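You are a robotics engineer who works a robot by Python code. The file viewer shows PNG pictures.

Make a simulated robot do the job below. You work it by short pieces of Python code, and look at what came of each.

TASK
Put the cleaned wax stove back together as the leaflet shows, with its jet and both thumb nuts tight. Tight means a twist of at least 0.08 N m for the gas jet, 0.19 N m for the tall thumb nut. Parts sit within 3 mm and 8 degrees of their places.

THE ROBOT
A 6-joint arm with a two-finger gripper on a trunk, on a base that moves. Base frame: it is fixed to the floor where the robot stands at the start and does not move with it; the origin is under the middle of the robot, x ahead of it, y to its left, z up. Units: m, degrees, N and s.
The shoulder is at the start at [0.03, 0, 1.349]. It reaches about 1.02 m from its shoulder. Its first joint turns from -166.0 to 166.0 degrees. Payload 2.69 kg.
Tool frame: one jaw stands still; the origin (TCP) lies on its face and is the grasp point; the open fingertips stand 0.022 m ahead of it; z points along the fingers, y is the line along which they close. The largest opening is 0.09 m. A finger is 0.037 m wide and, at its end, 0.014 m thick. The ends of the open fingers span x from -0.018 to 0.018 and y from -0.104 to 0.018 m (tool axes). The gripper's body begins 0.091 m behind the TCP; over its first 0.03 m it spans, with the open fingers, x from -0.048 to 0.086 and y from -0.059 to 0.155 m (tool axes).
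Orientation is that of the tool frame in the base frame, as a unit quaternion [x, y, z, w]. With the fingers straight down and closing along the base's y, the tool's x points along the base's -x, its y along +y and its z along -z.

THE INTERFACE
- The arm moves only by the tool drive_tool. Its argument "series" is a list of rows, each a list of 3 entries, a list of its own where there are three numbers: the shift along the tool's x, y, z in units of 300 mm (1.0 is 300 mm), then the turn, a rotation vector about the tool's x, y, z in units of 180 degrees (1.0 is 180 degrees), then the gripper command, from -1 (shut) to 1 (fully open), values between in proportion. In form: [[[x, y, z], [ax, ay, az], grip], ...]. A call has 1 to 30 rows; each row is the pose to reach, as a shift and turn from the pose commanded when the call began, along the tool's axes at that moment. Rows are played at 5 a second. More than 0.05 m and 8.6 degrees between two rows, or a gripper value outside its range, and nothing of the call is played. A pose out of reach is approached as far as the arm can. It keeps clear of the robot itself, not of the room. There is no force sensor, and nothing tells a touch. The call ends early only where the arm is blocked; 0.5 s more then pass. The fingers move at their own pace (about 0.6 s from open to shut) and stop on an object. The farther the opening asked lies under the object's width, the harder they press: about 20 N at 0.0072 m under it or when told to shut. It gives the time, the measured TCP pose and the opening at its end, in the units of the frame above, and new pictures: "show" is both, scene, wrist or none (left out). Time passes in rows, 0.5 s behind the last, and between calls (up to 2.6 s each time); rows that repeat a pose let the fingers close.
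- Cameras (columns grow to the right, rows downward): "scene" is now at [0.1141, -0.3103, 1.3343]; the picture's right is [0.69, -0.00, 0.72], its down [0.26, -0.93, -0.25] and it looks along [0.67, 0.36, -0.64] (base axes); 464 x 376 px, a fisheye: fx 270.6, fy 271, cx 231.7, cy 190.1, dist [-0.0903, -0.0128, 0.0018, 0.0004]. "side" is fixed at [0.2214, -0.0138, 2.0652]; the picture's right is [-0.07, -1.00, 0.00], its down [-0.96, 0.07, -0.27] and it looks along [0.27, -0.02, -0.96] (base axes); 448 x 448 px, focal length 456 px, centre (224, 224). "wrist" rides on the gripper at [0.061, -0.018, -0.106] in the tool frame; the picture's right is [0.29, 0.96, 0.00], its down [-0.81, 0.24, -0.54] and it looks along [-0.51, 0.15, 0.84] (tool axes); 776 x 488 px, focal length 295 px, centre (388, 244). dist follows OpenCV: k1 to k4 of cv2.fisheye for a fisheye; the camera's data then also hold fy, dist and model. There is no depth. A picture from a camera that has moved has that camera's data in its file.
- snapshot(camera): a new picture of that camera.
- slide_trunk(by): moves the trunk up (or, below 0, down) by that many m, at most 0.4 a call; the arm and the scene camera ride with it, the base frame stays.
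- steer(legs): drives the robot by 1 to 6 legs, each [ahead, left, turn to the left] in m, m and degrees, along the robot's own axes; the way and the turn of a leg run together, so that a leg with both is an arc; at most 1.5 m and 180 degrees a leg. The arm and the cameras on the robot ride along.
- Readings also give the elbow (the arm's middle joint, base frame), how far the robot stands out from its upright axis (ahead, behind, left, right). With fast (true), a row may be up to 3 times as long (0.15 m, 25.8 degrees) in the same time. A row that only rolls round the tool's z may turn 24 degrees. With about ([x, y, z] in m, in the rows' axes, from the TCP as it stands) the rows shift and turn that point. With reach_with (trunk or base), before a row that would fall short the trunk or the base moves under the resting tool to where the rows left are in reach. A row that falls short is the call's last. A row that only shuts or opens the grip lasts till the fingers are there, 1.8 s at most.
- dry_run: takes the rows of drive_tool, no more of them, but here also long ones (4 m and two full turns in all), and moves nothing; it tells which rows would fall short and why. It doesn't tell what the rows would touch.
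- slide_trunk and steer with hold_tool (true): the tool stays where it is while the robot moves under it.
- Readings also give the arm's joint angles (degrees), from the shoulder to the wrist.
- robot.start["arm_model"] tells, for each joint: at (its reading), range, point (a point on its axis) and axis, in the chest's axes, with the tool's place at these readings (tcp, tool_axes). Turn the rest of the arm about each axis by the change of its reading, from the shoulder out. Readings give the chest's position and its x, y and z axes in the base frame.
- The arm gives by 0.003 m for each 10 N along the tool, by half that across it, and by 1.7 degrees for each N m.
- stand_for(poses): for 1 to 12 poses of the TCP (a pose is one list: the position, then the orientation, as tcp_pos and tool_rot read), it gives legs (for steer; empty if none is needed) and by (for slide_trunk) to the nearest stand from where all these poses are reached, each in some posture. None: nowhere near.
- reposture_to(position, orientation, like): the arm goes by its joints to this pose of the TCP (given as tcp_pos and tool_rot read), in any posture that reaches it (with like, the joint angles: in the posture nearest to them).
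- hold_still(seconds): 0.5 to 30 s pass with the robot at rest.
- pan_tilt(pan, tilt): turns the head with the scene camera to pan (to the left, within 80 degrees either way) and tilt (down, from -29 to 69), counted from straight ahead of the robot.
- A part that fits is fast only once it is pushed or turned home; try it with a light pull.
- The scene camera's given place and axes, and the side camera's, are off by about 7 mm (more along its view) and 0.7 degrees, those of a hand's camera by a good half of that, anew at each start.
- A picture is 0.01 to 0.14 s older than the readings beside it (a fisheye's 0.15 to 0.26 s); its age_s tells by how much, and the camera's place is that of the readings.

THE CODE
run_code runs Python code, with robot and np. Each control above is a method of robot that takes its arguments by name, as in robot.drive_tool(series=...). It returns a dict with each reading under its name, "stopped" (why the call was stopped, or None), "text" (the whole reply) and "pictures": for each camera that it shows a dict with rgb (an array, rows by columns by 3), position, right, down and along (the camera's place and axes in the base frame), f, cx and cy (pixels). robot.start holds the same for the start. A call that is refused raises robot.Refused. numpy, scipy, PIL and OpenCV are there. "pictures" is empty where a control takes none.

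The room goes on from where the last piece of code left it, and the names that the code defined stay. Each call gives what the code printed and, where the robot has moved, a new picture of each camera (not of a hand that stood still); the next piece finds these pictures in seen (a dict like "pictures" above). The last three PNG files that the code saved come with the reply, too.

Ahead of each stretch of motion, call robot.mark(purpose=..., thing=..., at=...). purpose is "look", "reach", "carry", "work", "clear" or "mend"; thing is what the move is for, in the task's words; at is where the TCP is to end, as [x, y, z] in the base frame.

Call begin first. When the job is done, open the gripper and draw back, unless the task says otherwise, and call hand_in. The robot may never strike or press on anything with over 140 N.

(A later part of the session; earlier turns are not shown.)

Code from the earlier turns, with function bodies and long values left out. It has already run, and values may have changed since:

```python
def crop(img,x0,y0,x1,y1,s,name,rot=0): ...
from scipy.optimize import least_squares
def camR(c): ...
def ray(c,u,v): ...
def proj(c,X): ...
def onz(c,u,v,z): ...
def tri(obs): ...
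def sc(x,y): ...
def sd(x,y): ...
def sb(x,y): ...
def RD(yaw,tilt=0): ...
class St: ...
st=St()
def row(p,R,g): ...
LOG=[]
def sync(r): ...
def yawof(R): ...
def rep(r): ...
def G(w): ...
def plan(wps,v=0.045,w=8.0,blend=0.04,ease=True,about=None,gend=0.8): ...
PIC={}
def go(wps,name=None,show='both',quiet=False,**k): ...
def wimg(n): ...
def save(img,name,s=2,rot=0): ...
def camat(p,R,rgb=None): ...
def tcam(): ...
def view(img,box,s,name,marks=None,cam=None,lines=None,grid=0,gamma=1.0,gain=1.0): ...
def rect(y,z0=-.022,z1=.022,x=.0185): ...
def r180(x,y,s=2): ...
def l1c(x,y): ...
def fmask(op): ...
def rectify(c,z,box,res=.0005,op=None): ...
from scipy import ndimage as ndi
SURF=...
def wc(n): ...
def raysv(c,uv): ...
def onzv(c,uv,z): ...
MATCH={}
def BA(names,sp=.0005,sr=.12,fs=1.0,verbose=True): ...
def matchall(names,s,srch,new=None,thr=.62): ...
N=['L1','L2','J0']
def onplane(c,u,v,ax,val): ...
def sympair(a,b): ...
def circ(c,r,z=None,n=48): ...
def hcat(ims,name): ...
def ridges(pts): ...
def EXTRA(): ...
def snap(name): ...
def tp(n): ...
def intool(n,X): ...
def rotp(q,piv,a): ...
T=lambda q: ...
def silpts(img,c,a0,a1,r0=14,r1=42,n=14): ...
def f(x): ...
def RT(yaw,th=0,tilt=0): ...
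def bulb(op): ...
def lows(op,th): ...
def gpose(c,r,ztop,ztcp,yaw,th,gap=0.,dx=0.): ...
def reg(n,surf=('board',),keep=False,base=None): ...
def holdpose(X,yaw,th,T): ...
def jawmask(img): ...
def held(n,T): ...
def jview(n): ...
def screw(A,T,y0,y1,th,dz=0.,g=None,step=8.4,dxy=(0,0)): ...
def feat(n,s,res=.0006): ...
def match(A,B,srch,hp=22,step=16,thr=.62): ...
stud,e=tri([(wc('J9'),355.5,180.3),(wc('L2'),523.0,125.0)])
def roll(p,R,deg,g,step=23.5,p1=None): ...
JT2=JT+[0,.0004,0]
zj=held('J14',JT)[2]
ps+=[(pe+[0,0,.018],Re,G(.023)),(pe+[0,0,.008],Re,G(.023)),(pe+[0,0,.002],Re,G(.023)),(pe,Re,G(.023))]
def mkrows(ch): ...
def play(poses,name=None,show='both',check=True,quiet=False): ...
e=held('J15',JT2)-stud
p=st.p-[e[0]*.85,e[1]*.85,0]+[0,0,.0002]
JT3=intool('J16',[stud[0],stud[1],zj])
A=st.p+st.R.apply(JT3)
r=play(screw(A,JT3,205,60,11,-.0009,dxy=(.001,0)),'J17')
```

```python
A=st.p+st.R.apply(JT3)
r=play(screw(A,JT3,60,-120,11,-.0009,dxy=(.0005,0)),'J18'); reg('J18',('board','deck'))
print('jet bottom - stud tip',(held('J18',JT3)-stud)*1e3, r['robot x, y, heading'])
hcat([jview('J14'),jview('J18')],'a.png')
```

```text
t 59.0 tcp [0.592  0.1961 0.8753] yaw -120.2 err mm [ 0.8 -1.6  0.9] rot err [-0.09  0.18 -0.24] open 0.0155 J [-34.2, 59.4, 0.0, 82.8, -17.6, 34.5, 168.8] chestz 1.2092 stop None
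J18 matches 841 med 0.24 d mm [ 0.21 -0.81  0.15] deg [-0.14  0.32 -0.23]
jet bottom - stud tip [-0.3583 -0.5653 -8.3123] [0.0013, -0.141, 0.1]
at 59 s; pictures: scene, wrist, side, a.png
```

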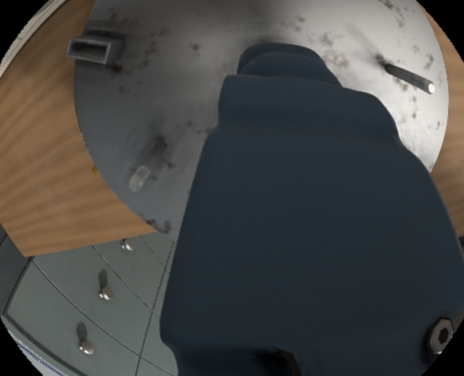

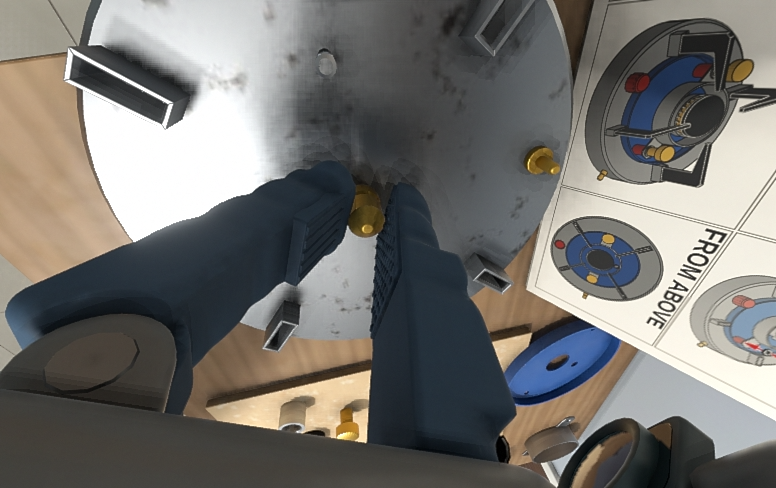

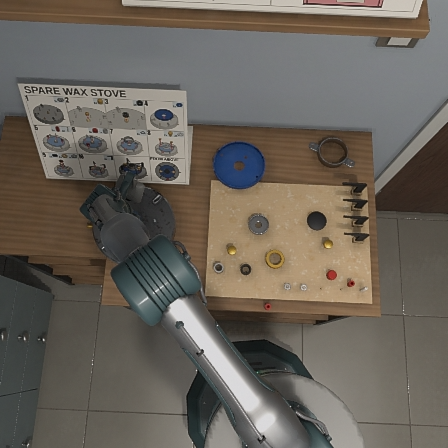

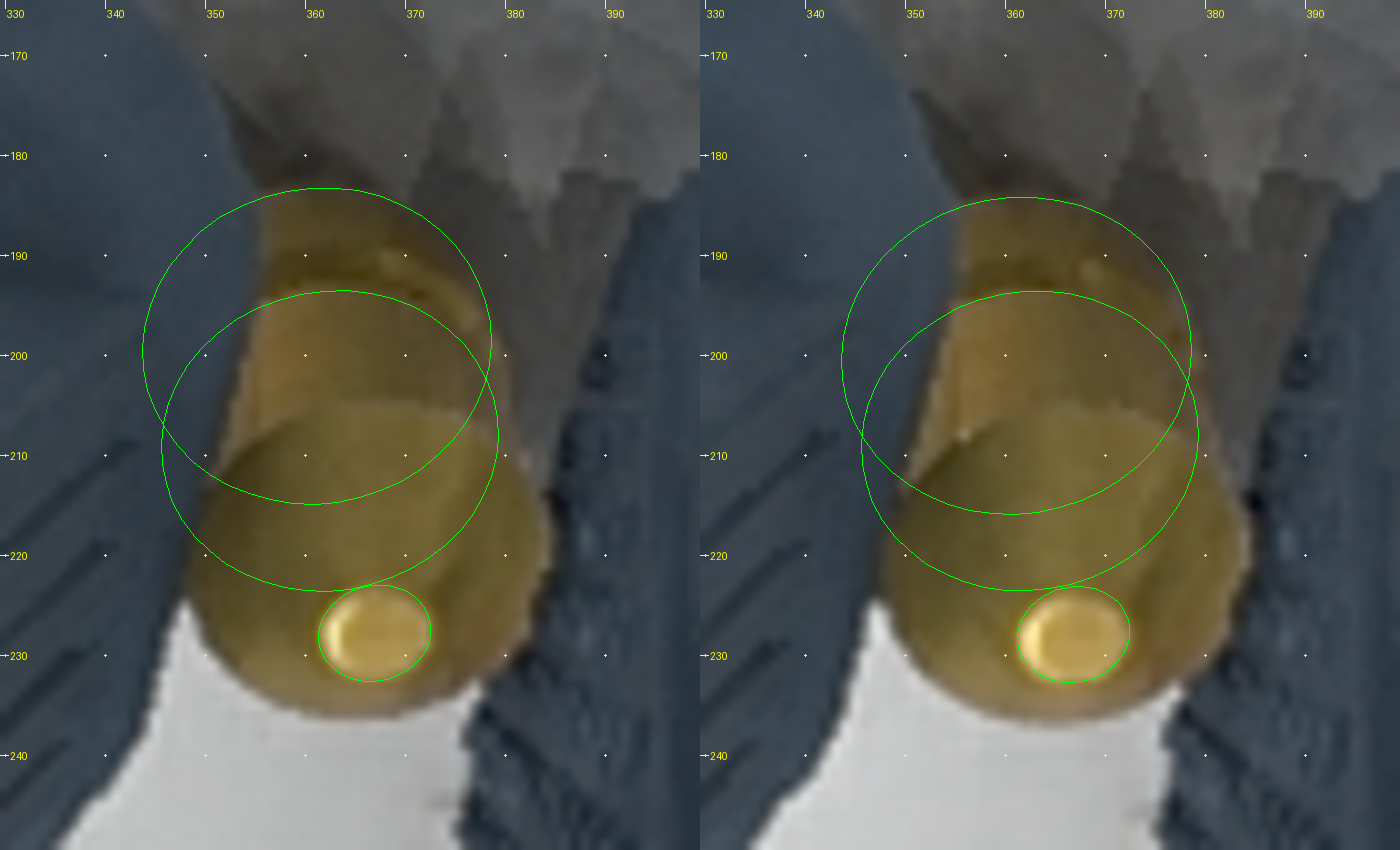

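```python
def edgepts(img,uv,nrm,half=3.,ch=None,sign=0):
    f=img.astype(np.float32); t=np.arange(-half,half+.01,.1); out=[];W=[]
    for p,n in zip(uv,nrm):
        u=p[0]+t*n[0]; v=p[1]+t*n[1]
        pr=np.stack([ndi.map_coordinates(f[...,k],[v,u],order=1,mode='nearest') for k in range(3)],-1)
        g=ndi.gaussian_filter1d(pr,5,axis=0,order=1,mode='nearest')*10
        s=np.linalg.norm(g,axis=1) if sign==0 else sign*(g.sum(1) if ch is None else g@np.array(ch))
        k=s.argmax(); out.append(p+t[k]*n); W.append(s[k] if 0<k<len(t)-1 else 0)
    return np.array(out),np.array(W)
def fitcirc(views,x0,fix=(),half=2.5,it=3,sign=0,ch=None,wmin=6,verbose=True):
    "views: [(cam,(a0,a1) image-angle range or None)]; x=[cx,cy,z,r]"
    x=np.array(x0,float); free=[i for i in range(4) if i not in fix]
    for _ in range(it):
        E=[]
        for c,rg in views:
            uv=proj(c,circ(x[:3],x[3],n=73))[:-1]; tg=np.roll(uv,-1,0)-np.roll(uv,1,0); n=np.c_[tg[:,1],-tg[:,0]]; n/=np.linalg.norm(n,axis=1,keepdims=True)
            cen=uv.mean(0); n*=np.sign(((uv-cen)*n).sum(1))[:,None]; a=np.degrees(np.arctan2(-n[:,1],n[:,0]))
            k=(uv[:,0]>3)&(uv[:,0]<772)&(uv[:,1]>3)&(uv[:,1]<484)
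            if rg is not None:
                kk=np.zeros(len(a),bool)
                for a0,a1 in np.reshape(rg,(-1,2)): kk|=((a-a0)%360)<=(a1-a0)
                k&=kk
            p,w=edgepts(c['rgb'],uv[k],n[k],half,ch,sign); E.append((c,p[w>wmin]))
        def f(q):
            y=x.copy(); y[free]=q; o=[]
            for c,p in E:
                Q=onzv(c,p,y[2]); dd=Q[:,:2]-y[:2]; rr=np.linalg.norm(dd,axis=1); Qc=np.c_[y[:2]+dd/rr[:,None]*y[3],Q[:,2]]
                Qt=Qc+np.c_[-dd[:,1],dd[:,0],0*rr]*.01; a=proj(c,Qc); t=proj(c,Qt)-a; t/=np.linalg.norm(t,axis=1,keepdims=True)
                o.append((p-a)[:,0]*t[:,1]-(p-a)[:,1]*t[:,0])
            return np.concatenate(o)
        o=least_squares(f,x[free],x_scale=.001,loss='cauchy',f_scale=.3); x[free]=o.x; half=max(1.5,half*.7)
    if verbose: print('circle',np.round(x*1e3,2),'n',len(o.fun),'med %.2f'%np.median(abs(o.fun)))
    return x
fitcirc([(wc('J9'),(-60,110))],[stud[0],stud[1],.852,.0076],fix=(0,1),sign=-1,half=1.6)
fitcirc([(wc('J9'),(-70,0))],[stud[0],stud[1],.851,.0088],fix=(0,1),half=1.6)
print('jet bottom now',held('J18',JT3)[2])
def regrip(T,zb_,y_end,y_start,th,g_loose,g_open,lift,axis,off=(0,0),gap=.0018,name=None):
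    side=RD(y_end).apply([0,.0008,0]); p0=st.p+side+[0,0,.0005]; Rs=st.R
    ps=[(p0,Rs,G(g_loose)),(p0,Rs,G(g_loose)),(p0+[0,0,lift/3],Rs,G(g_loose)),(p0+[0,0,lift],Rs,G(g_open))]
    ps+=roll(p0+[0,0,lift],Rs,-(y_start-y_end),G(g_open))
    pe,Re=holdpose([axis[0]+off[0],axis[1]+off[1],zb_+.0003],y_start,th,T); pe=pe+RD(y_start).apply([0,gap,0])
    ps+=[(pe+[0,0,lift*.75],Re,G(g_open)),(pe+[0,0,lift/3],Re,G(g_open)),(pe+[0,0,.002],Re,G(g_open)),(pe,Re,G(g_open))]
    return play(ps,name)
zj=held('J18',JT3)[2]
r=regrip(JT2,zj,-120,205,11,.0185,.023,.024,stud,off=(-.0012,.0002),gap=.0012,name='J19'); reg('J19',('board','deck'))
print('jet bottom if held - stud tip',(held('J19',JT2)-stud)*1e3)
hcat([jview('J15'),jview('J19')],'a.png')
```

```text
circle [585.14 200.06 852.44   7.37] n 34 med 0.11
circle [585.14 200.06 851.51   8.81] n 15 med 0.08
jet bottom now 0.8522693107686107
t 63.9 tcp [0.5899 0.1916 0.8747] yaw -155.1 err mm [ 1.9 -2.   0.1] rot err [-0.15 -0.07 -0.05] open 0.0235 J [-34.5, 61.7, 0.0, 77.2, -16.0, 44.0, -158.5] chestz 1.2107 stop None
J19 matches 1344 med 0.27 d mm [ 1.87 -0.15  0.43] deg [-0.14  0.01 -0.09]
jet bottom if held - stud tip [ 1.181  -1.0864 -7.5916]
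at 64 s; pictures: scene, wrist, side, a.png
```

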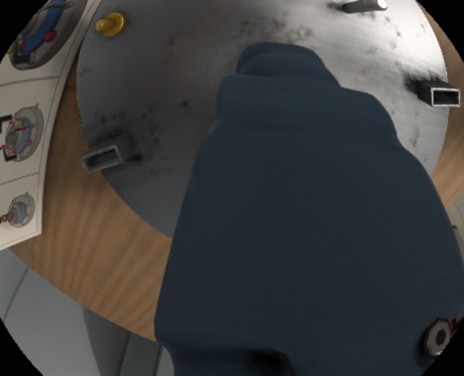

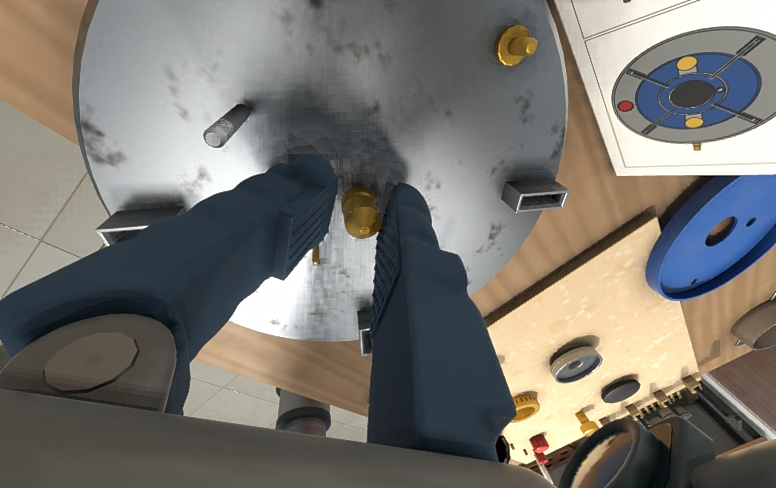

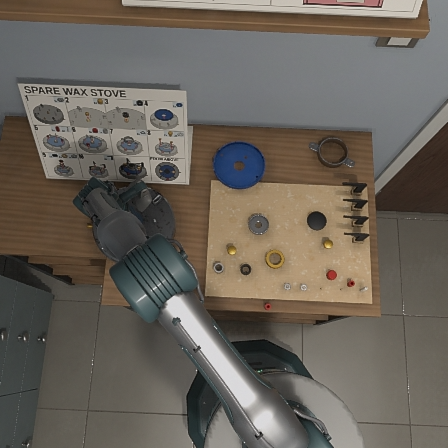

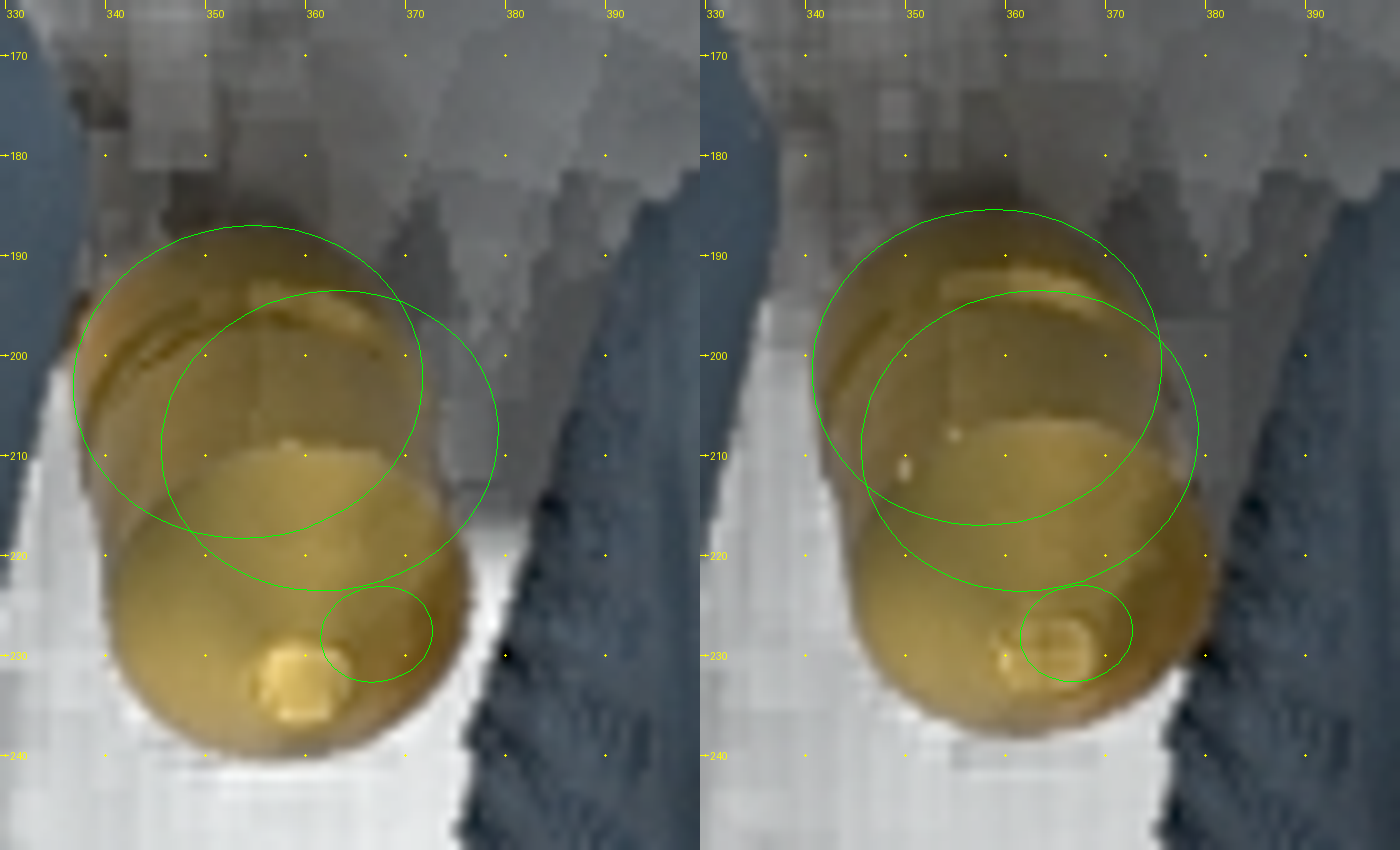

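```python
e=held('J19',JT2)-np.array([stud[0],stud[1],zj]); p=st.p-[e[0]*.8,e[1]*.8,e[2]+.0003]
r=play([(p,st.R,st.g),(p,st.R,-1),(p,st.R,-1),(p,st.R,-1)],'J20'); reg('J20',('board','deck'))
JT4=intool('J20',[stud[0],stud[1],zj]); print(JT4*1e3)
A=st.p+st.R.apply(JT4); print((A-stud)*1e3)
r=play(screw(A,JT4,205,115,11,-.0005,dxy=(.0005,0),step=6),'J21'); reg('J21',('board','deck'))
print('jet bottom - stud tip',(held('J21',JT4)-stud)*1e3)
hcat([jview('J20'),jview('J21')],'a.png')
```

```text
t 65.0 tcp [0.5901 0.1937 0.8743] yaw -155.1 err mm [ 3.1 -0.7  0.7] rot err [-0.15 -0.07 -0.05] open 0.0155 J [-34.6, 61.8, 0.0, 77.0, -16.0, 44.0, -158.4] chestz 1.2107 stop None
J20 matches 1200 med 0.26 d mm [2.73 0.13 0.51] deg [-0.17 -0.04 -0.13]
[ -1.882  -11.0385  20.0375]
[-2.7585 -0.0783 -8.7985]
t 68.4 tcp [0.581  0.1935 0.8749] yaw 114.9 err mm [ 3.7 -1.8  1.8] rot err [ 0.07 -0.26 -0.14] open 0.0155 J [-30.7, 65.6, 0.0, 68.2, 1.4, 56.7, -84.9] chestz 1.2107 stop None
J21 matches 383 med 0.25 d mm [1.83 0.78 0.51] deg [ 0.04 -0.13 -0.01]
jet bottom - stud tip [-0.3793  0.7142 -8.7766]
at 68 s; pictures: scene, wrist, side, a.png
```

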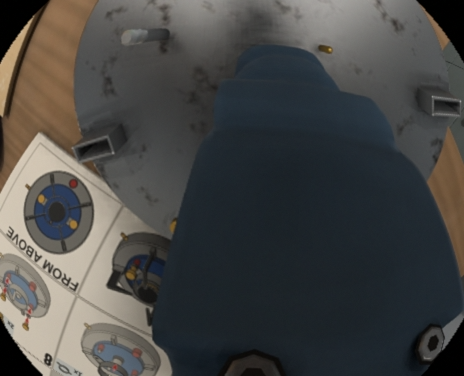

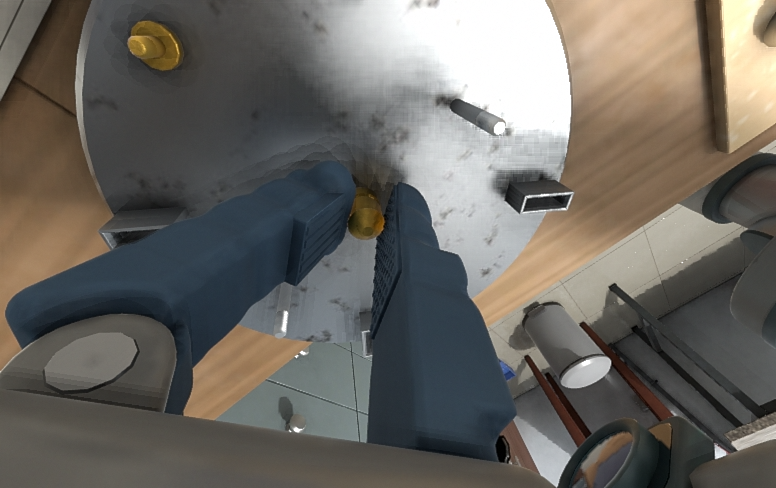

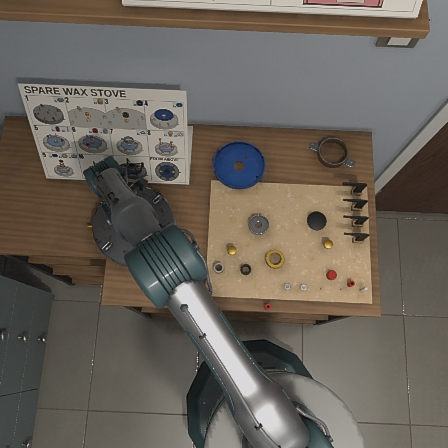

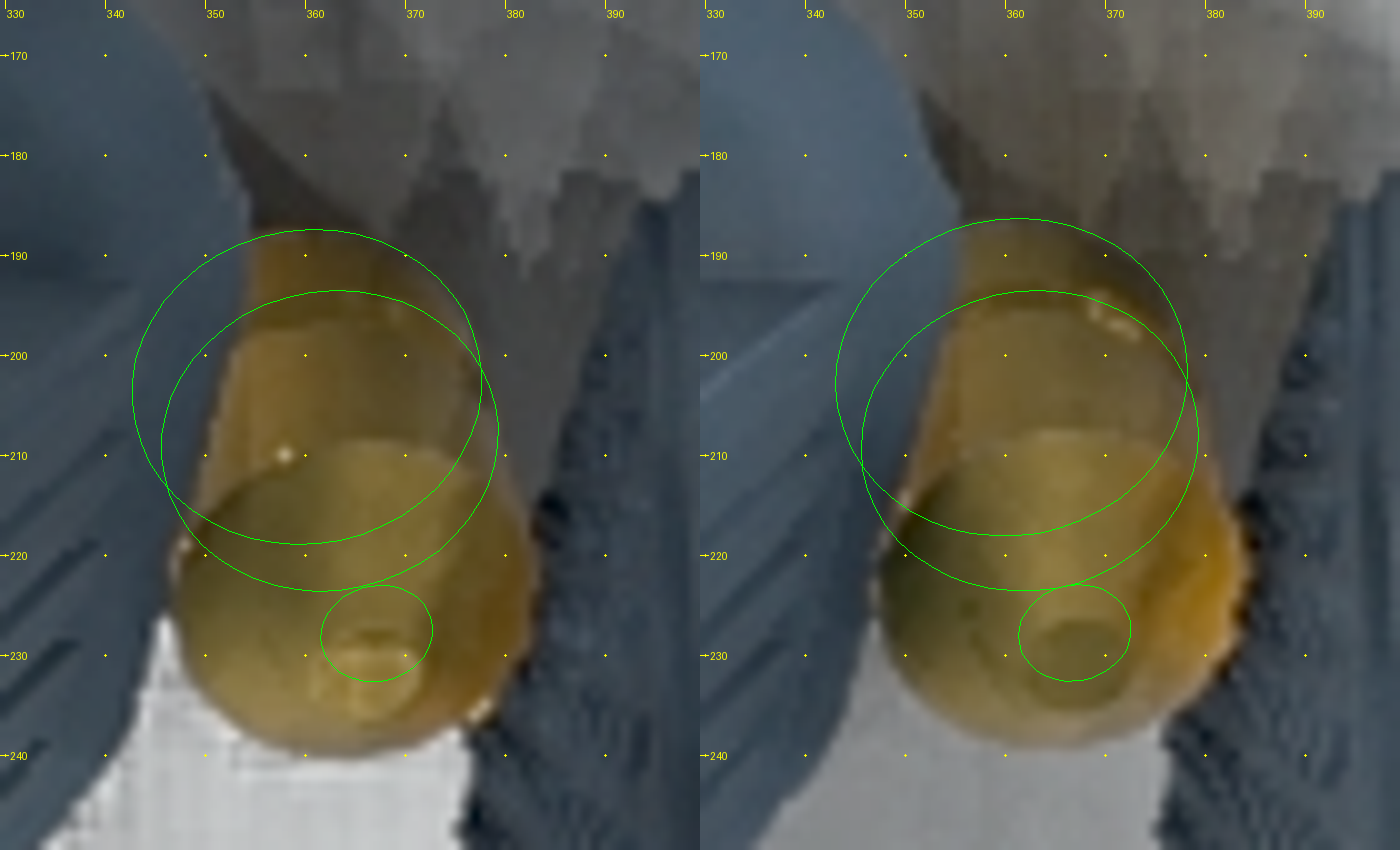

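```python
A=st.p+st.R.apply(JT4)
r=play(screw(A,JT4,115,60,11,-.0001,dxy=(.0005,-.0003),step=6),'J22'); reg('J22',('board','deck'))
print('jet bottom - stud tip',(held('J22',JT4)-stud)*1e3)
def jetz(n):
    x=fitcirc([(wc(n),[(55,125),(-125,-55)])],[stud[0],stud[1],.8645,.0083],fix=(0,1),half=2,verbose=False,wmin=3); return np.round(x[2:]*1e3,2)
for n in ('J12','J13','J14','J15','J16','J17','J18','J19','J20','J21','J22'):
    e=PIC[n]; print(n,round(yawof(e['R'])),jetz(n),'dyaw %.2f'%np.degrees(e['d'][5]),'about tool z %.2f'%-np.degrees(e['R'].inv().apply(e['d'][3:])[2]),e['r']['joint angles'])
hcat([jview('J17'),jview('J22')],'a.png')
```

```text
t 70.8 tcp [0.5798 0.2013 0.8746] yaw 59.6 err mm [ 3.4 -0.3  1.6] rot err [-0.18 -0.19 -0.38] open 0.0155 J [-28.2, 63.1, 0.0, 74.0, 12.2, 48.9, -39.8] chestz 1.2099 stop None
J22 matches 785 med 0.25 d mm [2.01 1.16 0.35] deg [-0.13 -0.07 -0.2 ]
jet bottom - stud tip [ 0.2669  0.7111 -9.033 ]
J12 -175 [864.75   7.26] dyaw 0.03 about tool z 0.03 [-34.0, 62.9, 0.0, 73.7, -12.7, 49.2, -141.9]
J13 60 [865.49   7.28] dyaw 0.17 about tool z 0.11 [-28.2, 63.3, 0.0, 72.9, 11.9, 50.3, -39.8]
J14 -120 [866.11   8.48] dyaw -0.16 about tool z -0.15 [-34.1, 59.3, 0.0, 82.7, -17.4, 34.5, 168.7]
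J15 -155 [866.32   8.49] dyaw -0.13 about tool z -0.10 [-34.3, 61.8, 0.0, 76.8, -16.0, 44.3, -158.7]
J16 -155 [866.29   8.45] dyaw -0.18 about tool z -0.15 [-34.6, 61.6, 0.0, 77.2, -16.1, 44.2, -158.3]
J17 60 [864.66   7.3 ] dyaw -0.36 about tool z -0.39 [-28.2, 63.1, 0.0, 73.7, 12.1, 49.5, -39.6]
J18 -120 [865.35   8.44] dyaw -0.23 about tool z -0.17 [-34.2, 59.4, 0.0, 82.8, -17.6, 34.5, 168.8]
J19 -155 [865.42   8.46] dyaw -0.09 about tool z -0.07 [-34.5, 61.7, 0.0, 77.2, -16.0, 44.0, -158.5]
J20 -155 [865.52   8.48] dyaw -0.13 about tool z -0.12 [-34.6, 61.8, 0.0, 77.0, -16.0, 44.0, -158.4]
J21 115 [865.42   8.44] dyaw -0.01 about tool z -0.01 [-30.7, 65.6, 0.0, 68.2, 1.4, 56.7, -84.9]
J22 60 [865.76   8.22] dyaw -0.20 about tool z -0.21 [-28.2, 63.1, 0.0, 74.0, 12.2, 48.9, -39.8]
at 71 s; pictures: scene, wrist, side, a.png
```

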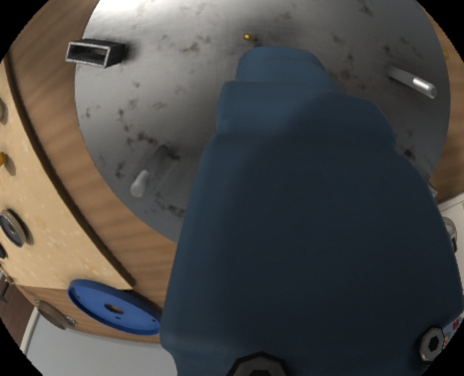

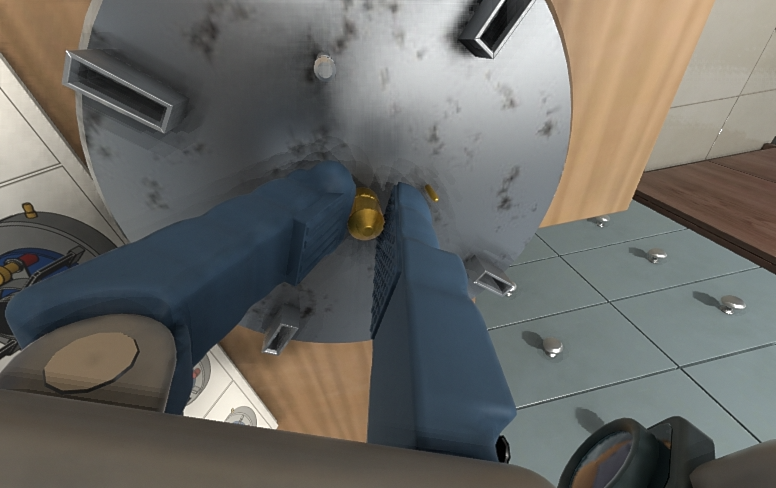

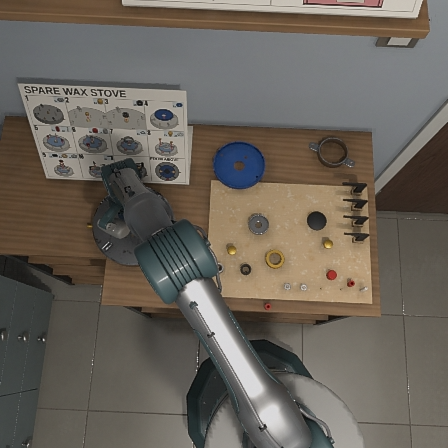

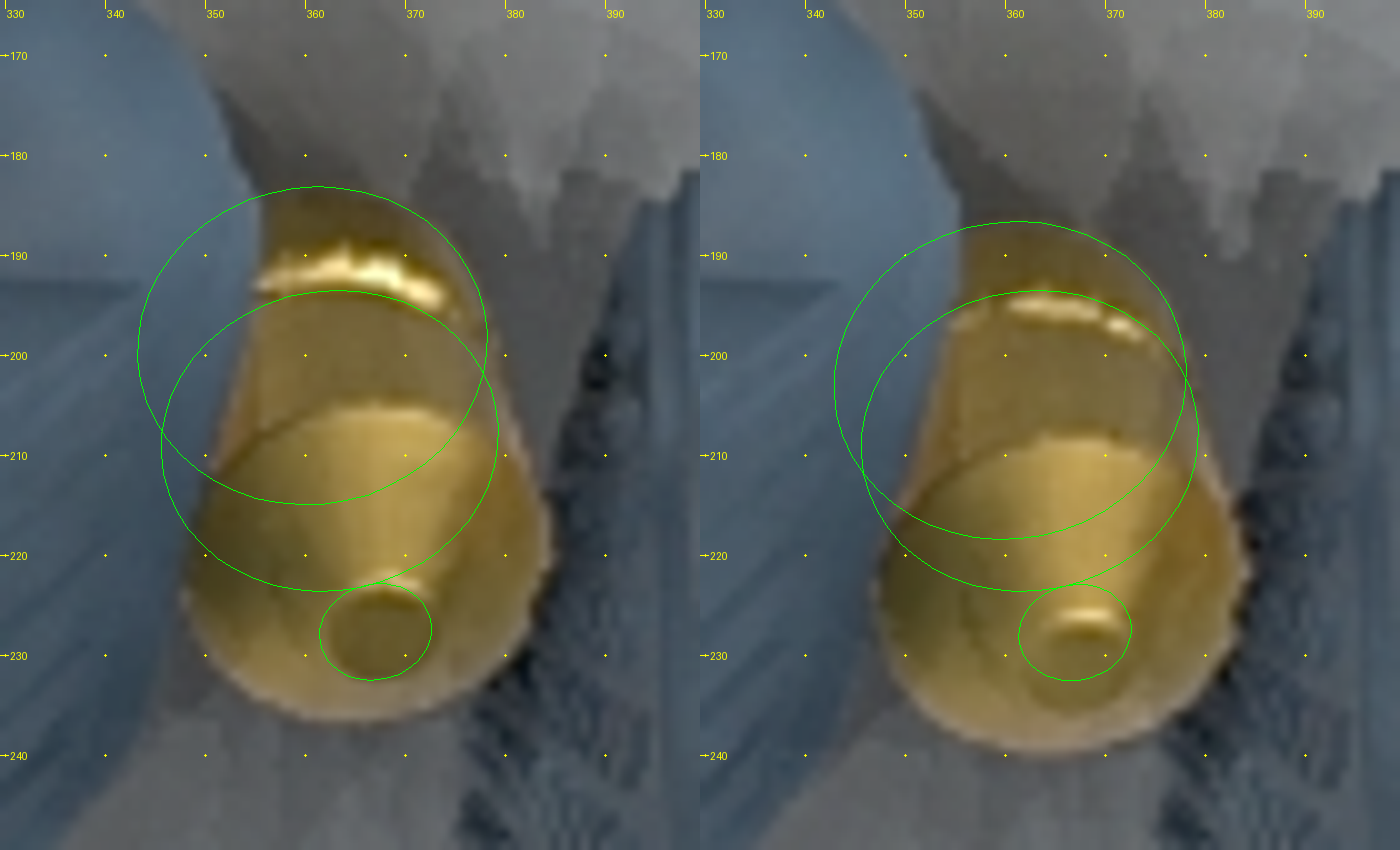

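```python
def jetz(n):
    x=fitcirc([(wc(n),[(-130,-60)])],[stud[0],stud[1],.8655,.0084],fix=(0,1,3),half=2.5,verbose=False,wmin=1,sign=1,ch=(-1,0,1.4)); return round(x[2]*1e3,2)
turn={'J12':0,'J13':125,'J14':305,'J15':305,'J16':305,'J17':450,'J18':630,'J19':630,'J20':630,'J21':720,'J22':775}
for n,t in turn.items():
    if n not in N: 
        import io,contextlib
        with contextlib.redirect_stdout(io.StringIO()): reg(n,('deck',))
    e=PIC[n]; print(n,t,round(yawof(e['R'])),jetz(n),'tool z %.2f'%(tp(n)[0][2]*1e3),np.round(e['d'][:3]*1e3,2),np.round(np.degrees(e['d'][3:]),2))
```

```text
J12 0 -175 866.98 tool z 877.11 [-0.2   0.03  0.13] [-0.03 -0.04  0.03]
J13 125 60 866.24 tool z 876.58 [0.18 0.42 0.3 ] [-0.22  0.22  0.17]
J14 305 -120 866.17 tool z 875.73 [-0.67 -0.43  0.15] [ 0.02  0.15 -0.16]
J15 305 -155 866.32 tool z 875.51 [ 2.19 -0.26 -0.47] [-0.25  0.04 -0.13]
J16 305 -155 866.27 tool z 875.93 [ 1.98 -0.19 -0.24] [-0.28  0.04 -0.19]
J17 450 60 865.36 tool z 875.35 [1.37 0.66 0.08] [-0.21  0.06 -0.35]
J18 630 -120 865.37 tool z 874.56 [ 0.21 -0.81  0.19] [-0.13  0.33 -0.23]
J19 630 -155 865.4 tool z 874.99 [ 1.89 -0.15  0.41] [-0.14  0.01 -0.09]
J20 630 -155 865.48 tool z 874.03 [2.76 0.12 0.47] [-0.18 -0.05 -0.14]
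J21 720 115 865.34 tool z 873.55 [1.87 0.78 0.49] [ 0.04 -0.08  0.01]
J22 775 60 864.57 tool z 873.31 [2.03 1.2  0.35] [-0.15 -0.06 -0.2 ]
at 71 s; pictures: none, as the robot has not moved
```

```python
A=st.p+st.R.apply(JT4)
r=play(screw(A,JT4,60,-120,11,-.0002,dxy=(.0003,0)),'J23'); reg('J23',('deck',))
print(jetz('J23'),tp('J23')[0][2],(held('J23',JT4)-stud)*1e3)
hcat([jview('J18'),jview('J23')],'a.png')
```

```text
t 75.5 tcp [0.5917 0.1969 0.8729] yaw -120.0 err mm [ 1.  -0.9  0.1] rot err [-0.11  0.19  0.01] open 0.0149 J [-34.2, 59.5, 0.0, 82.8, -17.8, 34.2, 168.9] chestz 1.2094 stop None
J23 matches 759 med 0.21 d mm [ 1.16 -0.16  0.17] deg [0.05 0.14 0.06]
864.55 0.8729259098269465 [-0.3525 -0.5304 -9.4128]
at 75 s; pictures: scene, wrist, side, a.png
```

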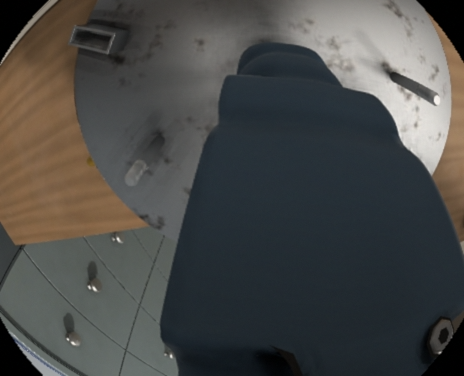

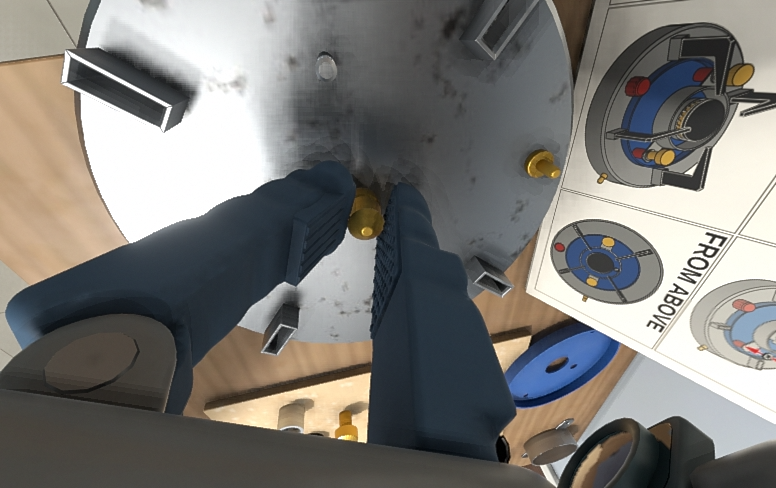

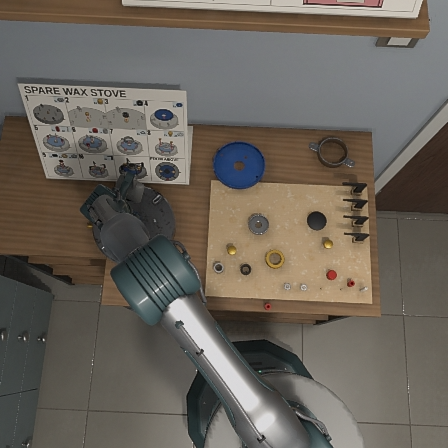

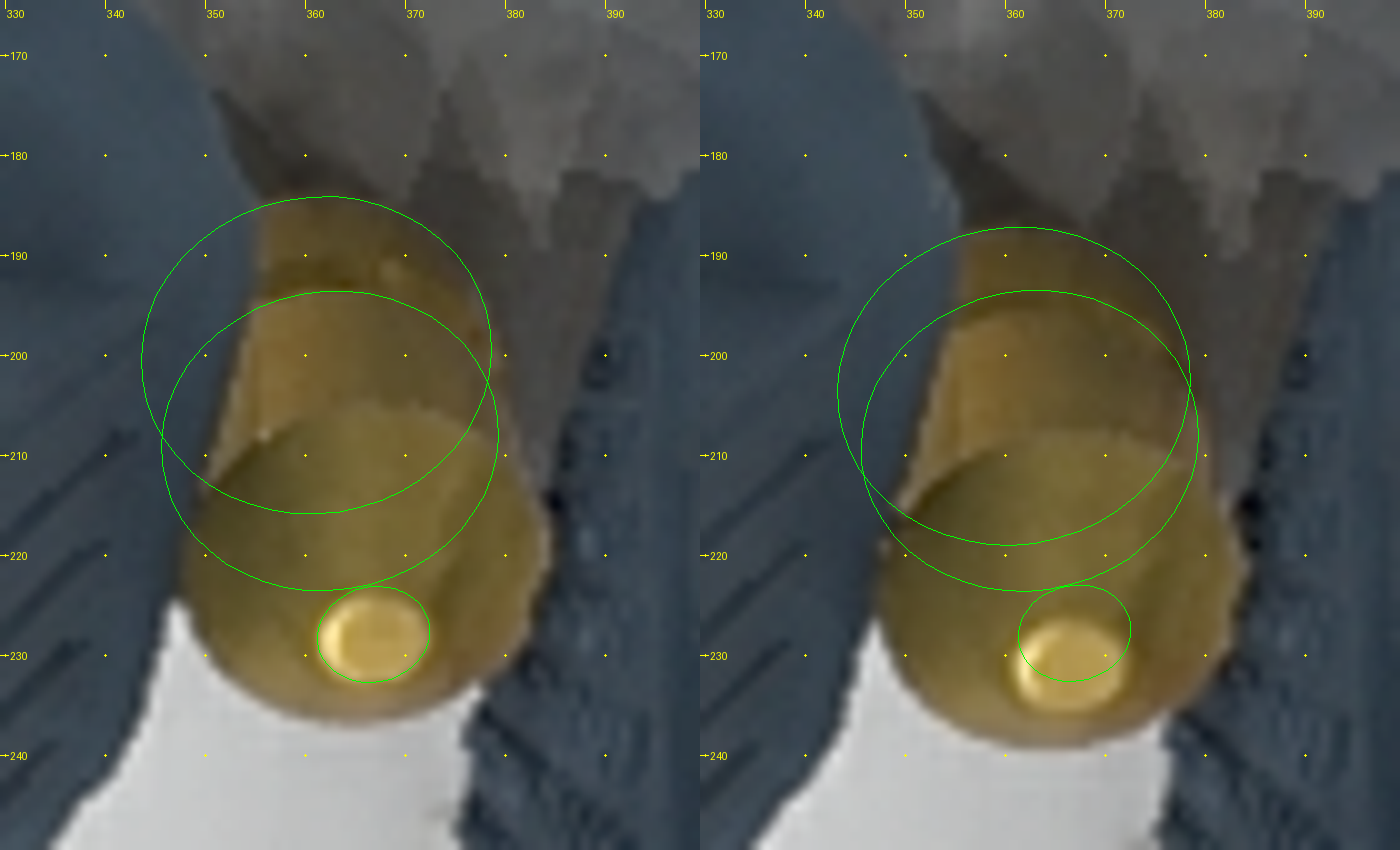

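```python
zj=.86455-.0128
r=regrip(JT2,zj,-120,205,11,.0185,.023,.024,stud,off=(-.0024,.0002),gap=.0008,name='J24'); reg('J24',('deck',))
print('jet bottom if held - stud tip',(held('J24',JT2)-stud)*1e3,jetz('J24'))
hcat([jview('J19'),jview('J24')],'a.png')
```

```text
t 80.3 tcp [0.589  0.1918 0.8753] yaw -155.4 err mm [ 2.4 -2.1  1.2] rot err [-0.12 -0.21 -0.38] open 0.0237 J [-34.6, 61.7, 0.0, 77.4, -16.1, 43.7, -158.2] chestz 1.2107 stop None
J24 matches 561 med 0.28 d mm [ 2.78 -0.48 -0.16] deg [-0.03 -0.14 -0.26]
jet bottom if held - stud tip [ 0.7939 -0.9951 -8.7013] 864.75
at 80 s; pictures: scene, wrist, side, a.png
```

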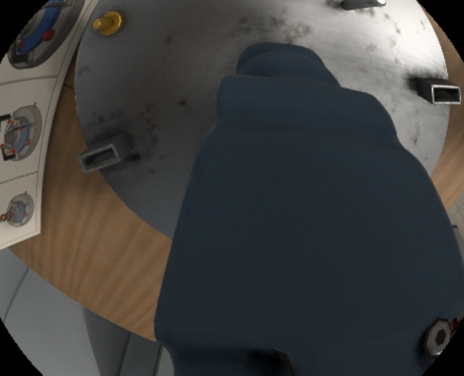

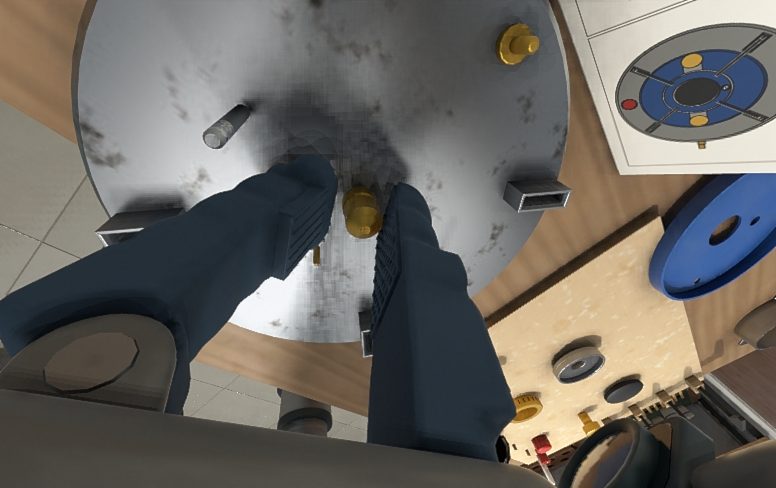

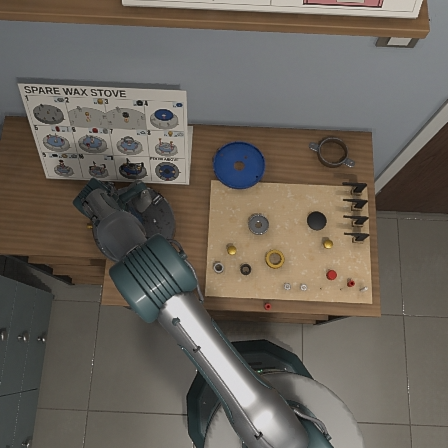

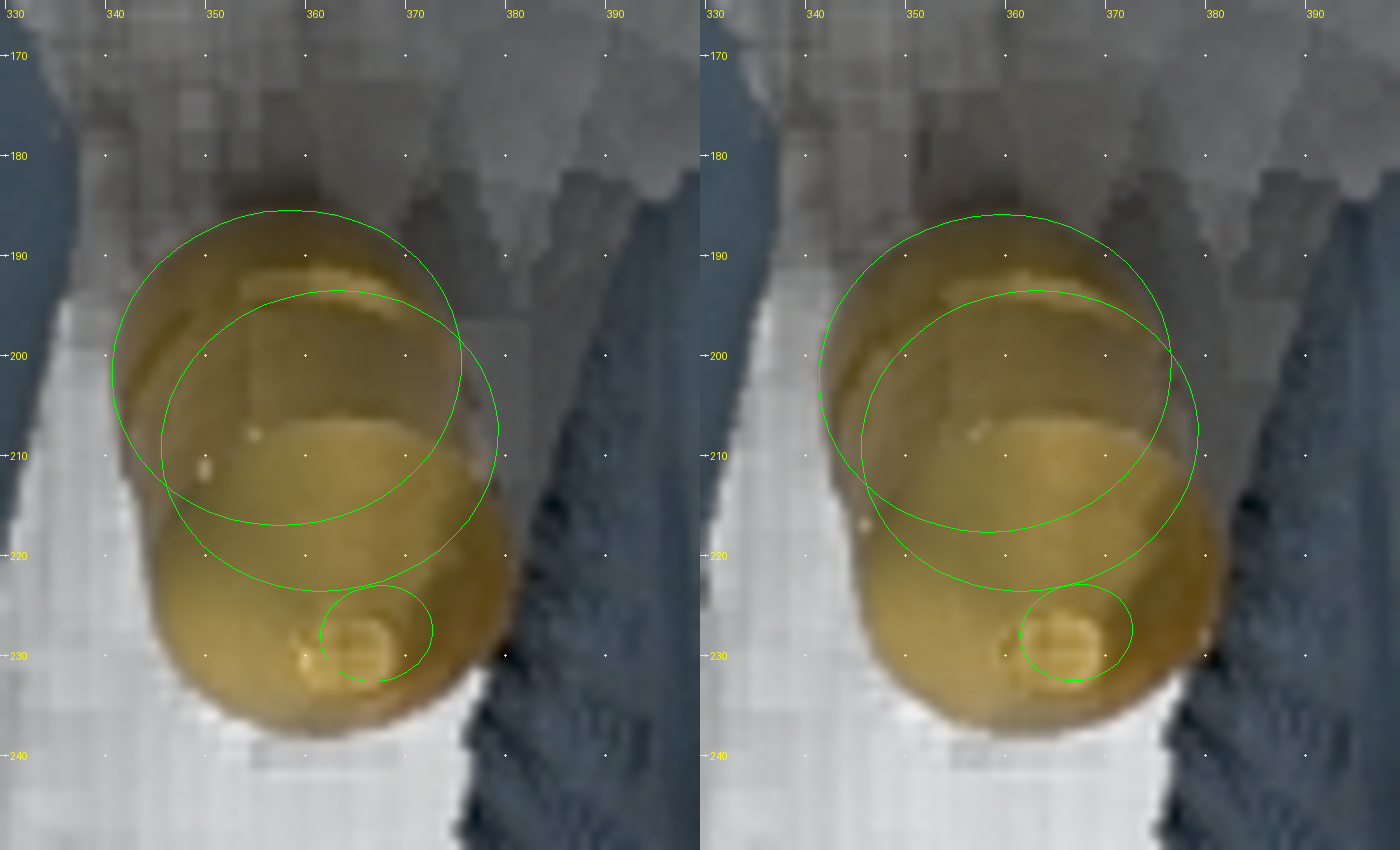

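```python
for n in ('J12','J19','J24'):
    if n in N: continue
    reg(n,('board',)); ks=[k for k in MATCH if n in k[:2] and k[2]=='deck']; sv={k:MATCH.pop(k) for k in ks}; reg(n,('board',)); MATCH.update(sv)
    ks=[k for k in MATCH if n in k[:2] and k[2]=='board']; [MATCH.pop(k) for k in ks]; reg(n,('deck',))
e=held('J24',JT2)-np.array([stud[0],stud[1],zj]); p=st.p-[e[0]*.8,e[1]*.8,e[2]]
r=play([(p,st.R,-1),(p,st.R,-1),(p,st.R,-1)],'J25'); reg('J25',('deck',))
JT5=intool('J25',[stud[0],stud[1],zj]); print(JT5*1e3,jetz('J25'))
A=st.p+st.R.apply(JT5); print((A-stud)*1e3)
r=play(screw(A,JT5,205,60,11,-.0001,dxy=(.0008,0),step=7),'J26'); reg('J26',('deck',))
print('jet bottom - stud tip',(held('J26',JT5)-stud)*1e3,jetz('J26'))
hcat([jview('J22'),jview('J26')],'a.png')
```

```text
J19 matches 2548 med 0.31 d mm [ 1.87 -0.13  0.34] deg [-0.19 -0.01 -0.03]
J19 matches 1844 med 0.12 d mm [0.52 0.49 0.46] deg [-0.2  -0.11  0.16]
J19 matches 707 med 0.33 d mm [ 1.83 -0.14  0.39] deg [-0.15 -0.11 -0.04]
J24 matches 2207 med 0.46 d mm [ 2.79 -0.37 -0.21] deg [-0.11 -0.01 -0.33]
J24 matches 1827 med 0.13 d mm [ 0.61  0.69 -0.04] deg [-0.15 -0.2  -0.03]
J24 matches 675 med 0.29 d mm [ 2.76 -0.44 -0.27] deg [-0.11 -0.18 -0.28]
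t 81.3 tcp [0.5889 0.1945 0.8738] yaw -155.4 err mm [ 2.9 -0.2 -0.3] rot err [-0.25 -0.12 -0.39] open 0.0157 J [-34.7, 61.8, 0.0, 77.2, -16.1, 43.9, -158.0] chestz 1.2107 stop None
J25 matches 322 med 0.18 d mm [ 2.91 -0.42 -0.52] deg [-0.01 -0.43 -0.05]
[ -1.118  -10.9136  20.0413] 865.43
[-3.0762  0.4185 -8.2849]
t 85.9 tcp [0.5801 0.2012 0.8725] yaw 59.9 err mm [ 3.8 -1.8 -1.5] rot err [-0.23  0.15 -0.1 ] open 0.0151 J [-28.3, 63.3, 0.0, 73.6, 12.2, 49.6, -40.1] chestz 1.2099 stop None
J26 matches 807 med 0.26 d mm [ 2.45  0.24 -0.8 ] deg [-0.16  0.29  0.14]
jet bottom - stud tip [ 0.0655  0.6158 -9.2092] 863.65
at 86 s; pictures: scene, wrist, side, a.png
```

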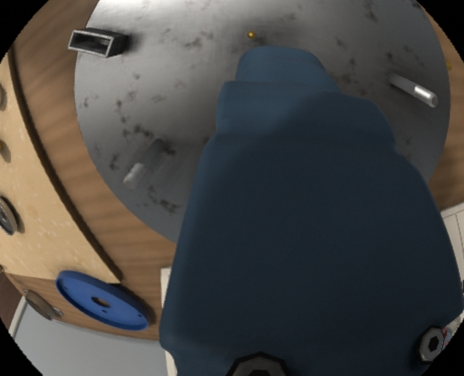

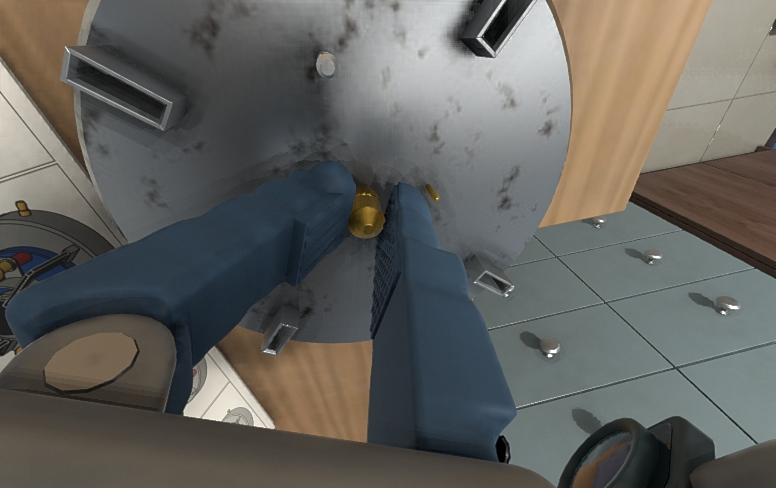

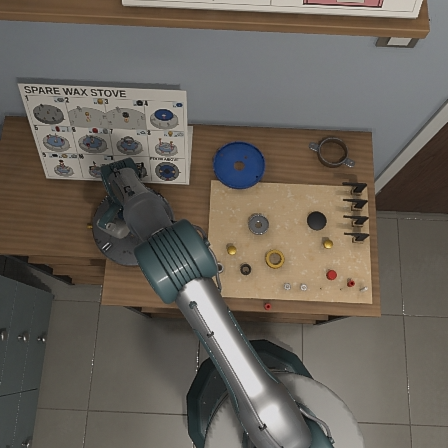

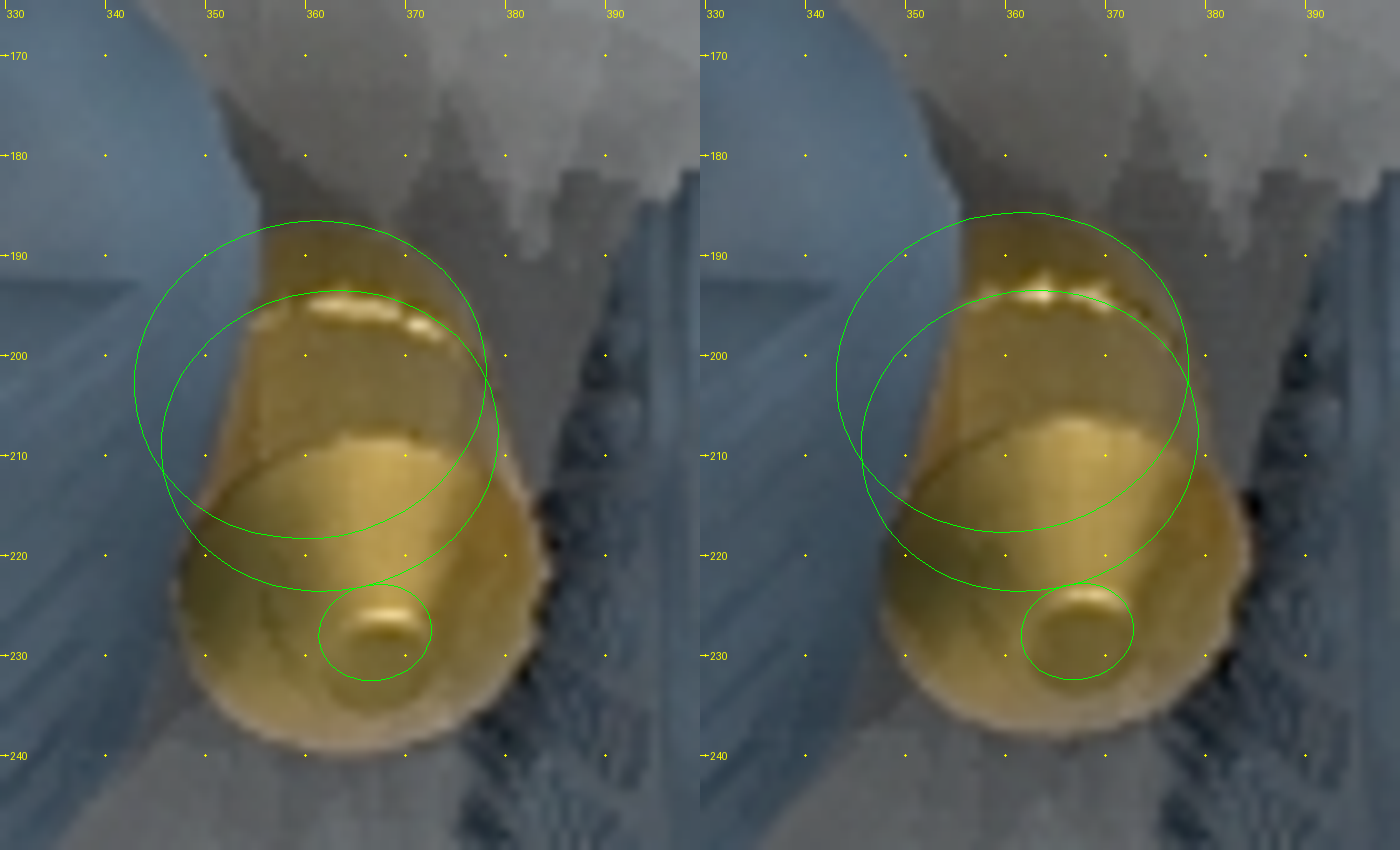

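```python
DOFF={'board':np.zeros(6),'deck':np.r_[.002,-.0005,0,0,0,0]}
def reg(n,surf=('board',),keep=False,quiet=False,srch=.004):
    s=surf[0]; keys=[a for a in KEY[s] if a!=n]
    PIC[n]['d']=DOFF[s].copy(); d0=DOFF[s].copy()
    for it,sr_ in enumerate((srch,.0018)):
        Fn=feat(n,s); Pw=[];uv=[]
        for a in keys:
            if (a,s) not in FC: FC[(a,s)]=feat(a,s)
            m=match(FC[(a,s)],Fn,sr_)
            if len(m): Pw.append(onzv(FC[(a,s)]['c'],m[:,:2],SURF[s]['z'])); uv.append(m[:,2:4])
        if not Pw or sum(map(len,uv))<10: print(n,'NO MATCHES'); return
        Pw=np.vstack(Pw);uv=np.vstack(uv); e=PIC[n]
        def f(d):
            PIC[n]['d']=d; return np.r_[(proj(wc(n),Pw)-uv).ravel()/.4*min(1,np.sqrt(60/len(uv)))]
        def g(d):
            r_=f(d); return np.r_[np.sign(r_)*np.sqrt(np.log1p((r_/sc_)**2))*sc_,(d-d0)/([.002]*3+[np.radians(.25)]*3)]
        sc_=min(1,np.sqrt(60/len(uv)))*(3 if it==0 else 1.2)
        o=least_squares(g,PIC[n]['d'],x_scale=.001); PIC[n]['d']=o.x
    er=np.linalg.norm(proj(wc(n),Pw)-uv,axis=1)
    if not quiet: print(n,s,'matches',len(uv),'med %.2f'%np.median(er),'d mm',np.round(o.x[:3]*1e3,2),'deg',np.round(np.degrees(o.x[3:]),2))
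    if keep: KEY[s].append(n)
KEY={'board':['L1','L2','J0','J1','J4','J9'],'deck':['L2','J9','J12','J13','J14']}; FC={}
A=st.p+st.R.apply(JT5)
r=play(screw(A,JT5,60,-120,11,-.0005,dxy=(0,0),step=7.5),'J27')
for n in ('J14','J18','J23','J27','J15','J19','J24','J25','J17','J22','J26'):
    if n!='J14': reg(n,('deck',))
    print('   ',jetz(n))
hcat([jview('J23'),jview('J27')],'a.png')
```

```text
t 91.0 tcp [0.5902 0.1968 0.8742] yaw -120.3 err mm [ 0.8 -1.2  0.7] rot err [-0.15  0.28 -0.25] open 0.0161 J [-34.3, 59.4, 0.0, 82.8, -17.6, 34.4, 168.9] chestz 1.2094 stop None
    866.17
J18 deck matches 792 med 0.17 d mm [ 0.16 -0.84  0.15] deg [-0.11  0.23 -0.17]
    865.39
J23 deck matches 743 med 0.16 d mm [ 1.12 -0.1   0.16] deg [0.   0.09 0.06]
    864.5
J27 deck matches 745 med 0.17 d mm [ 2.22 -0.74  0.43] deg [-0.01  0.18  0.14]
    864.14
J15 deck matches 651 med 0.23 d mm [ 2.15 -0.26 -0.51] deg [-0.28 -0.05 -0.06]
    866.32
J19 deck matches 697 med 0.26 d mm [ 1.84 -0.17  0.34] deg [-0.19 -0.1  -0.01]
    865.4
J24 deck matches 674 med 0.23 d mm [ 2.8  -0.45 -0.27] deg [-0.12 -0.17 -0.27]
    864.58
J25 deck matches 690 med 0.21 d mm [ 3.38 -0.39 -0.91] deg [-0.22 -0.17 -0.29]
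    864.49
J17 deck matches 818 med 0.17 d mm [1.36 0.65 0.06] deg [-0.2   0.05 -0.36]
    865.33
J22 deck matches 777 med 0.17 d mm [2.02 1.16 0.34] deg [-0.12 -0.07 -0.21]
    864.52
J26 deck matches 808 med 0.19 d mm [ 2.43  0.23 -0.82] deg [-0.15  0.24  0.11]
    863.6
at 91 s; pictures: scene, wrist, side, a.png
```

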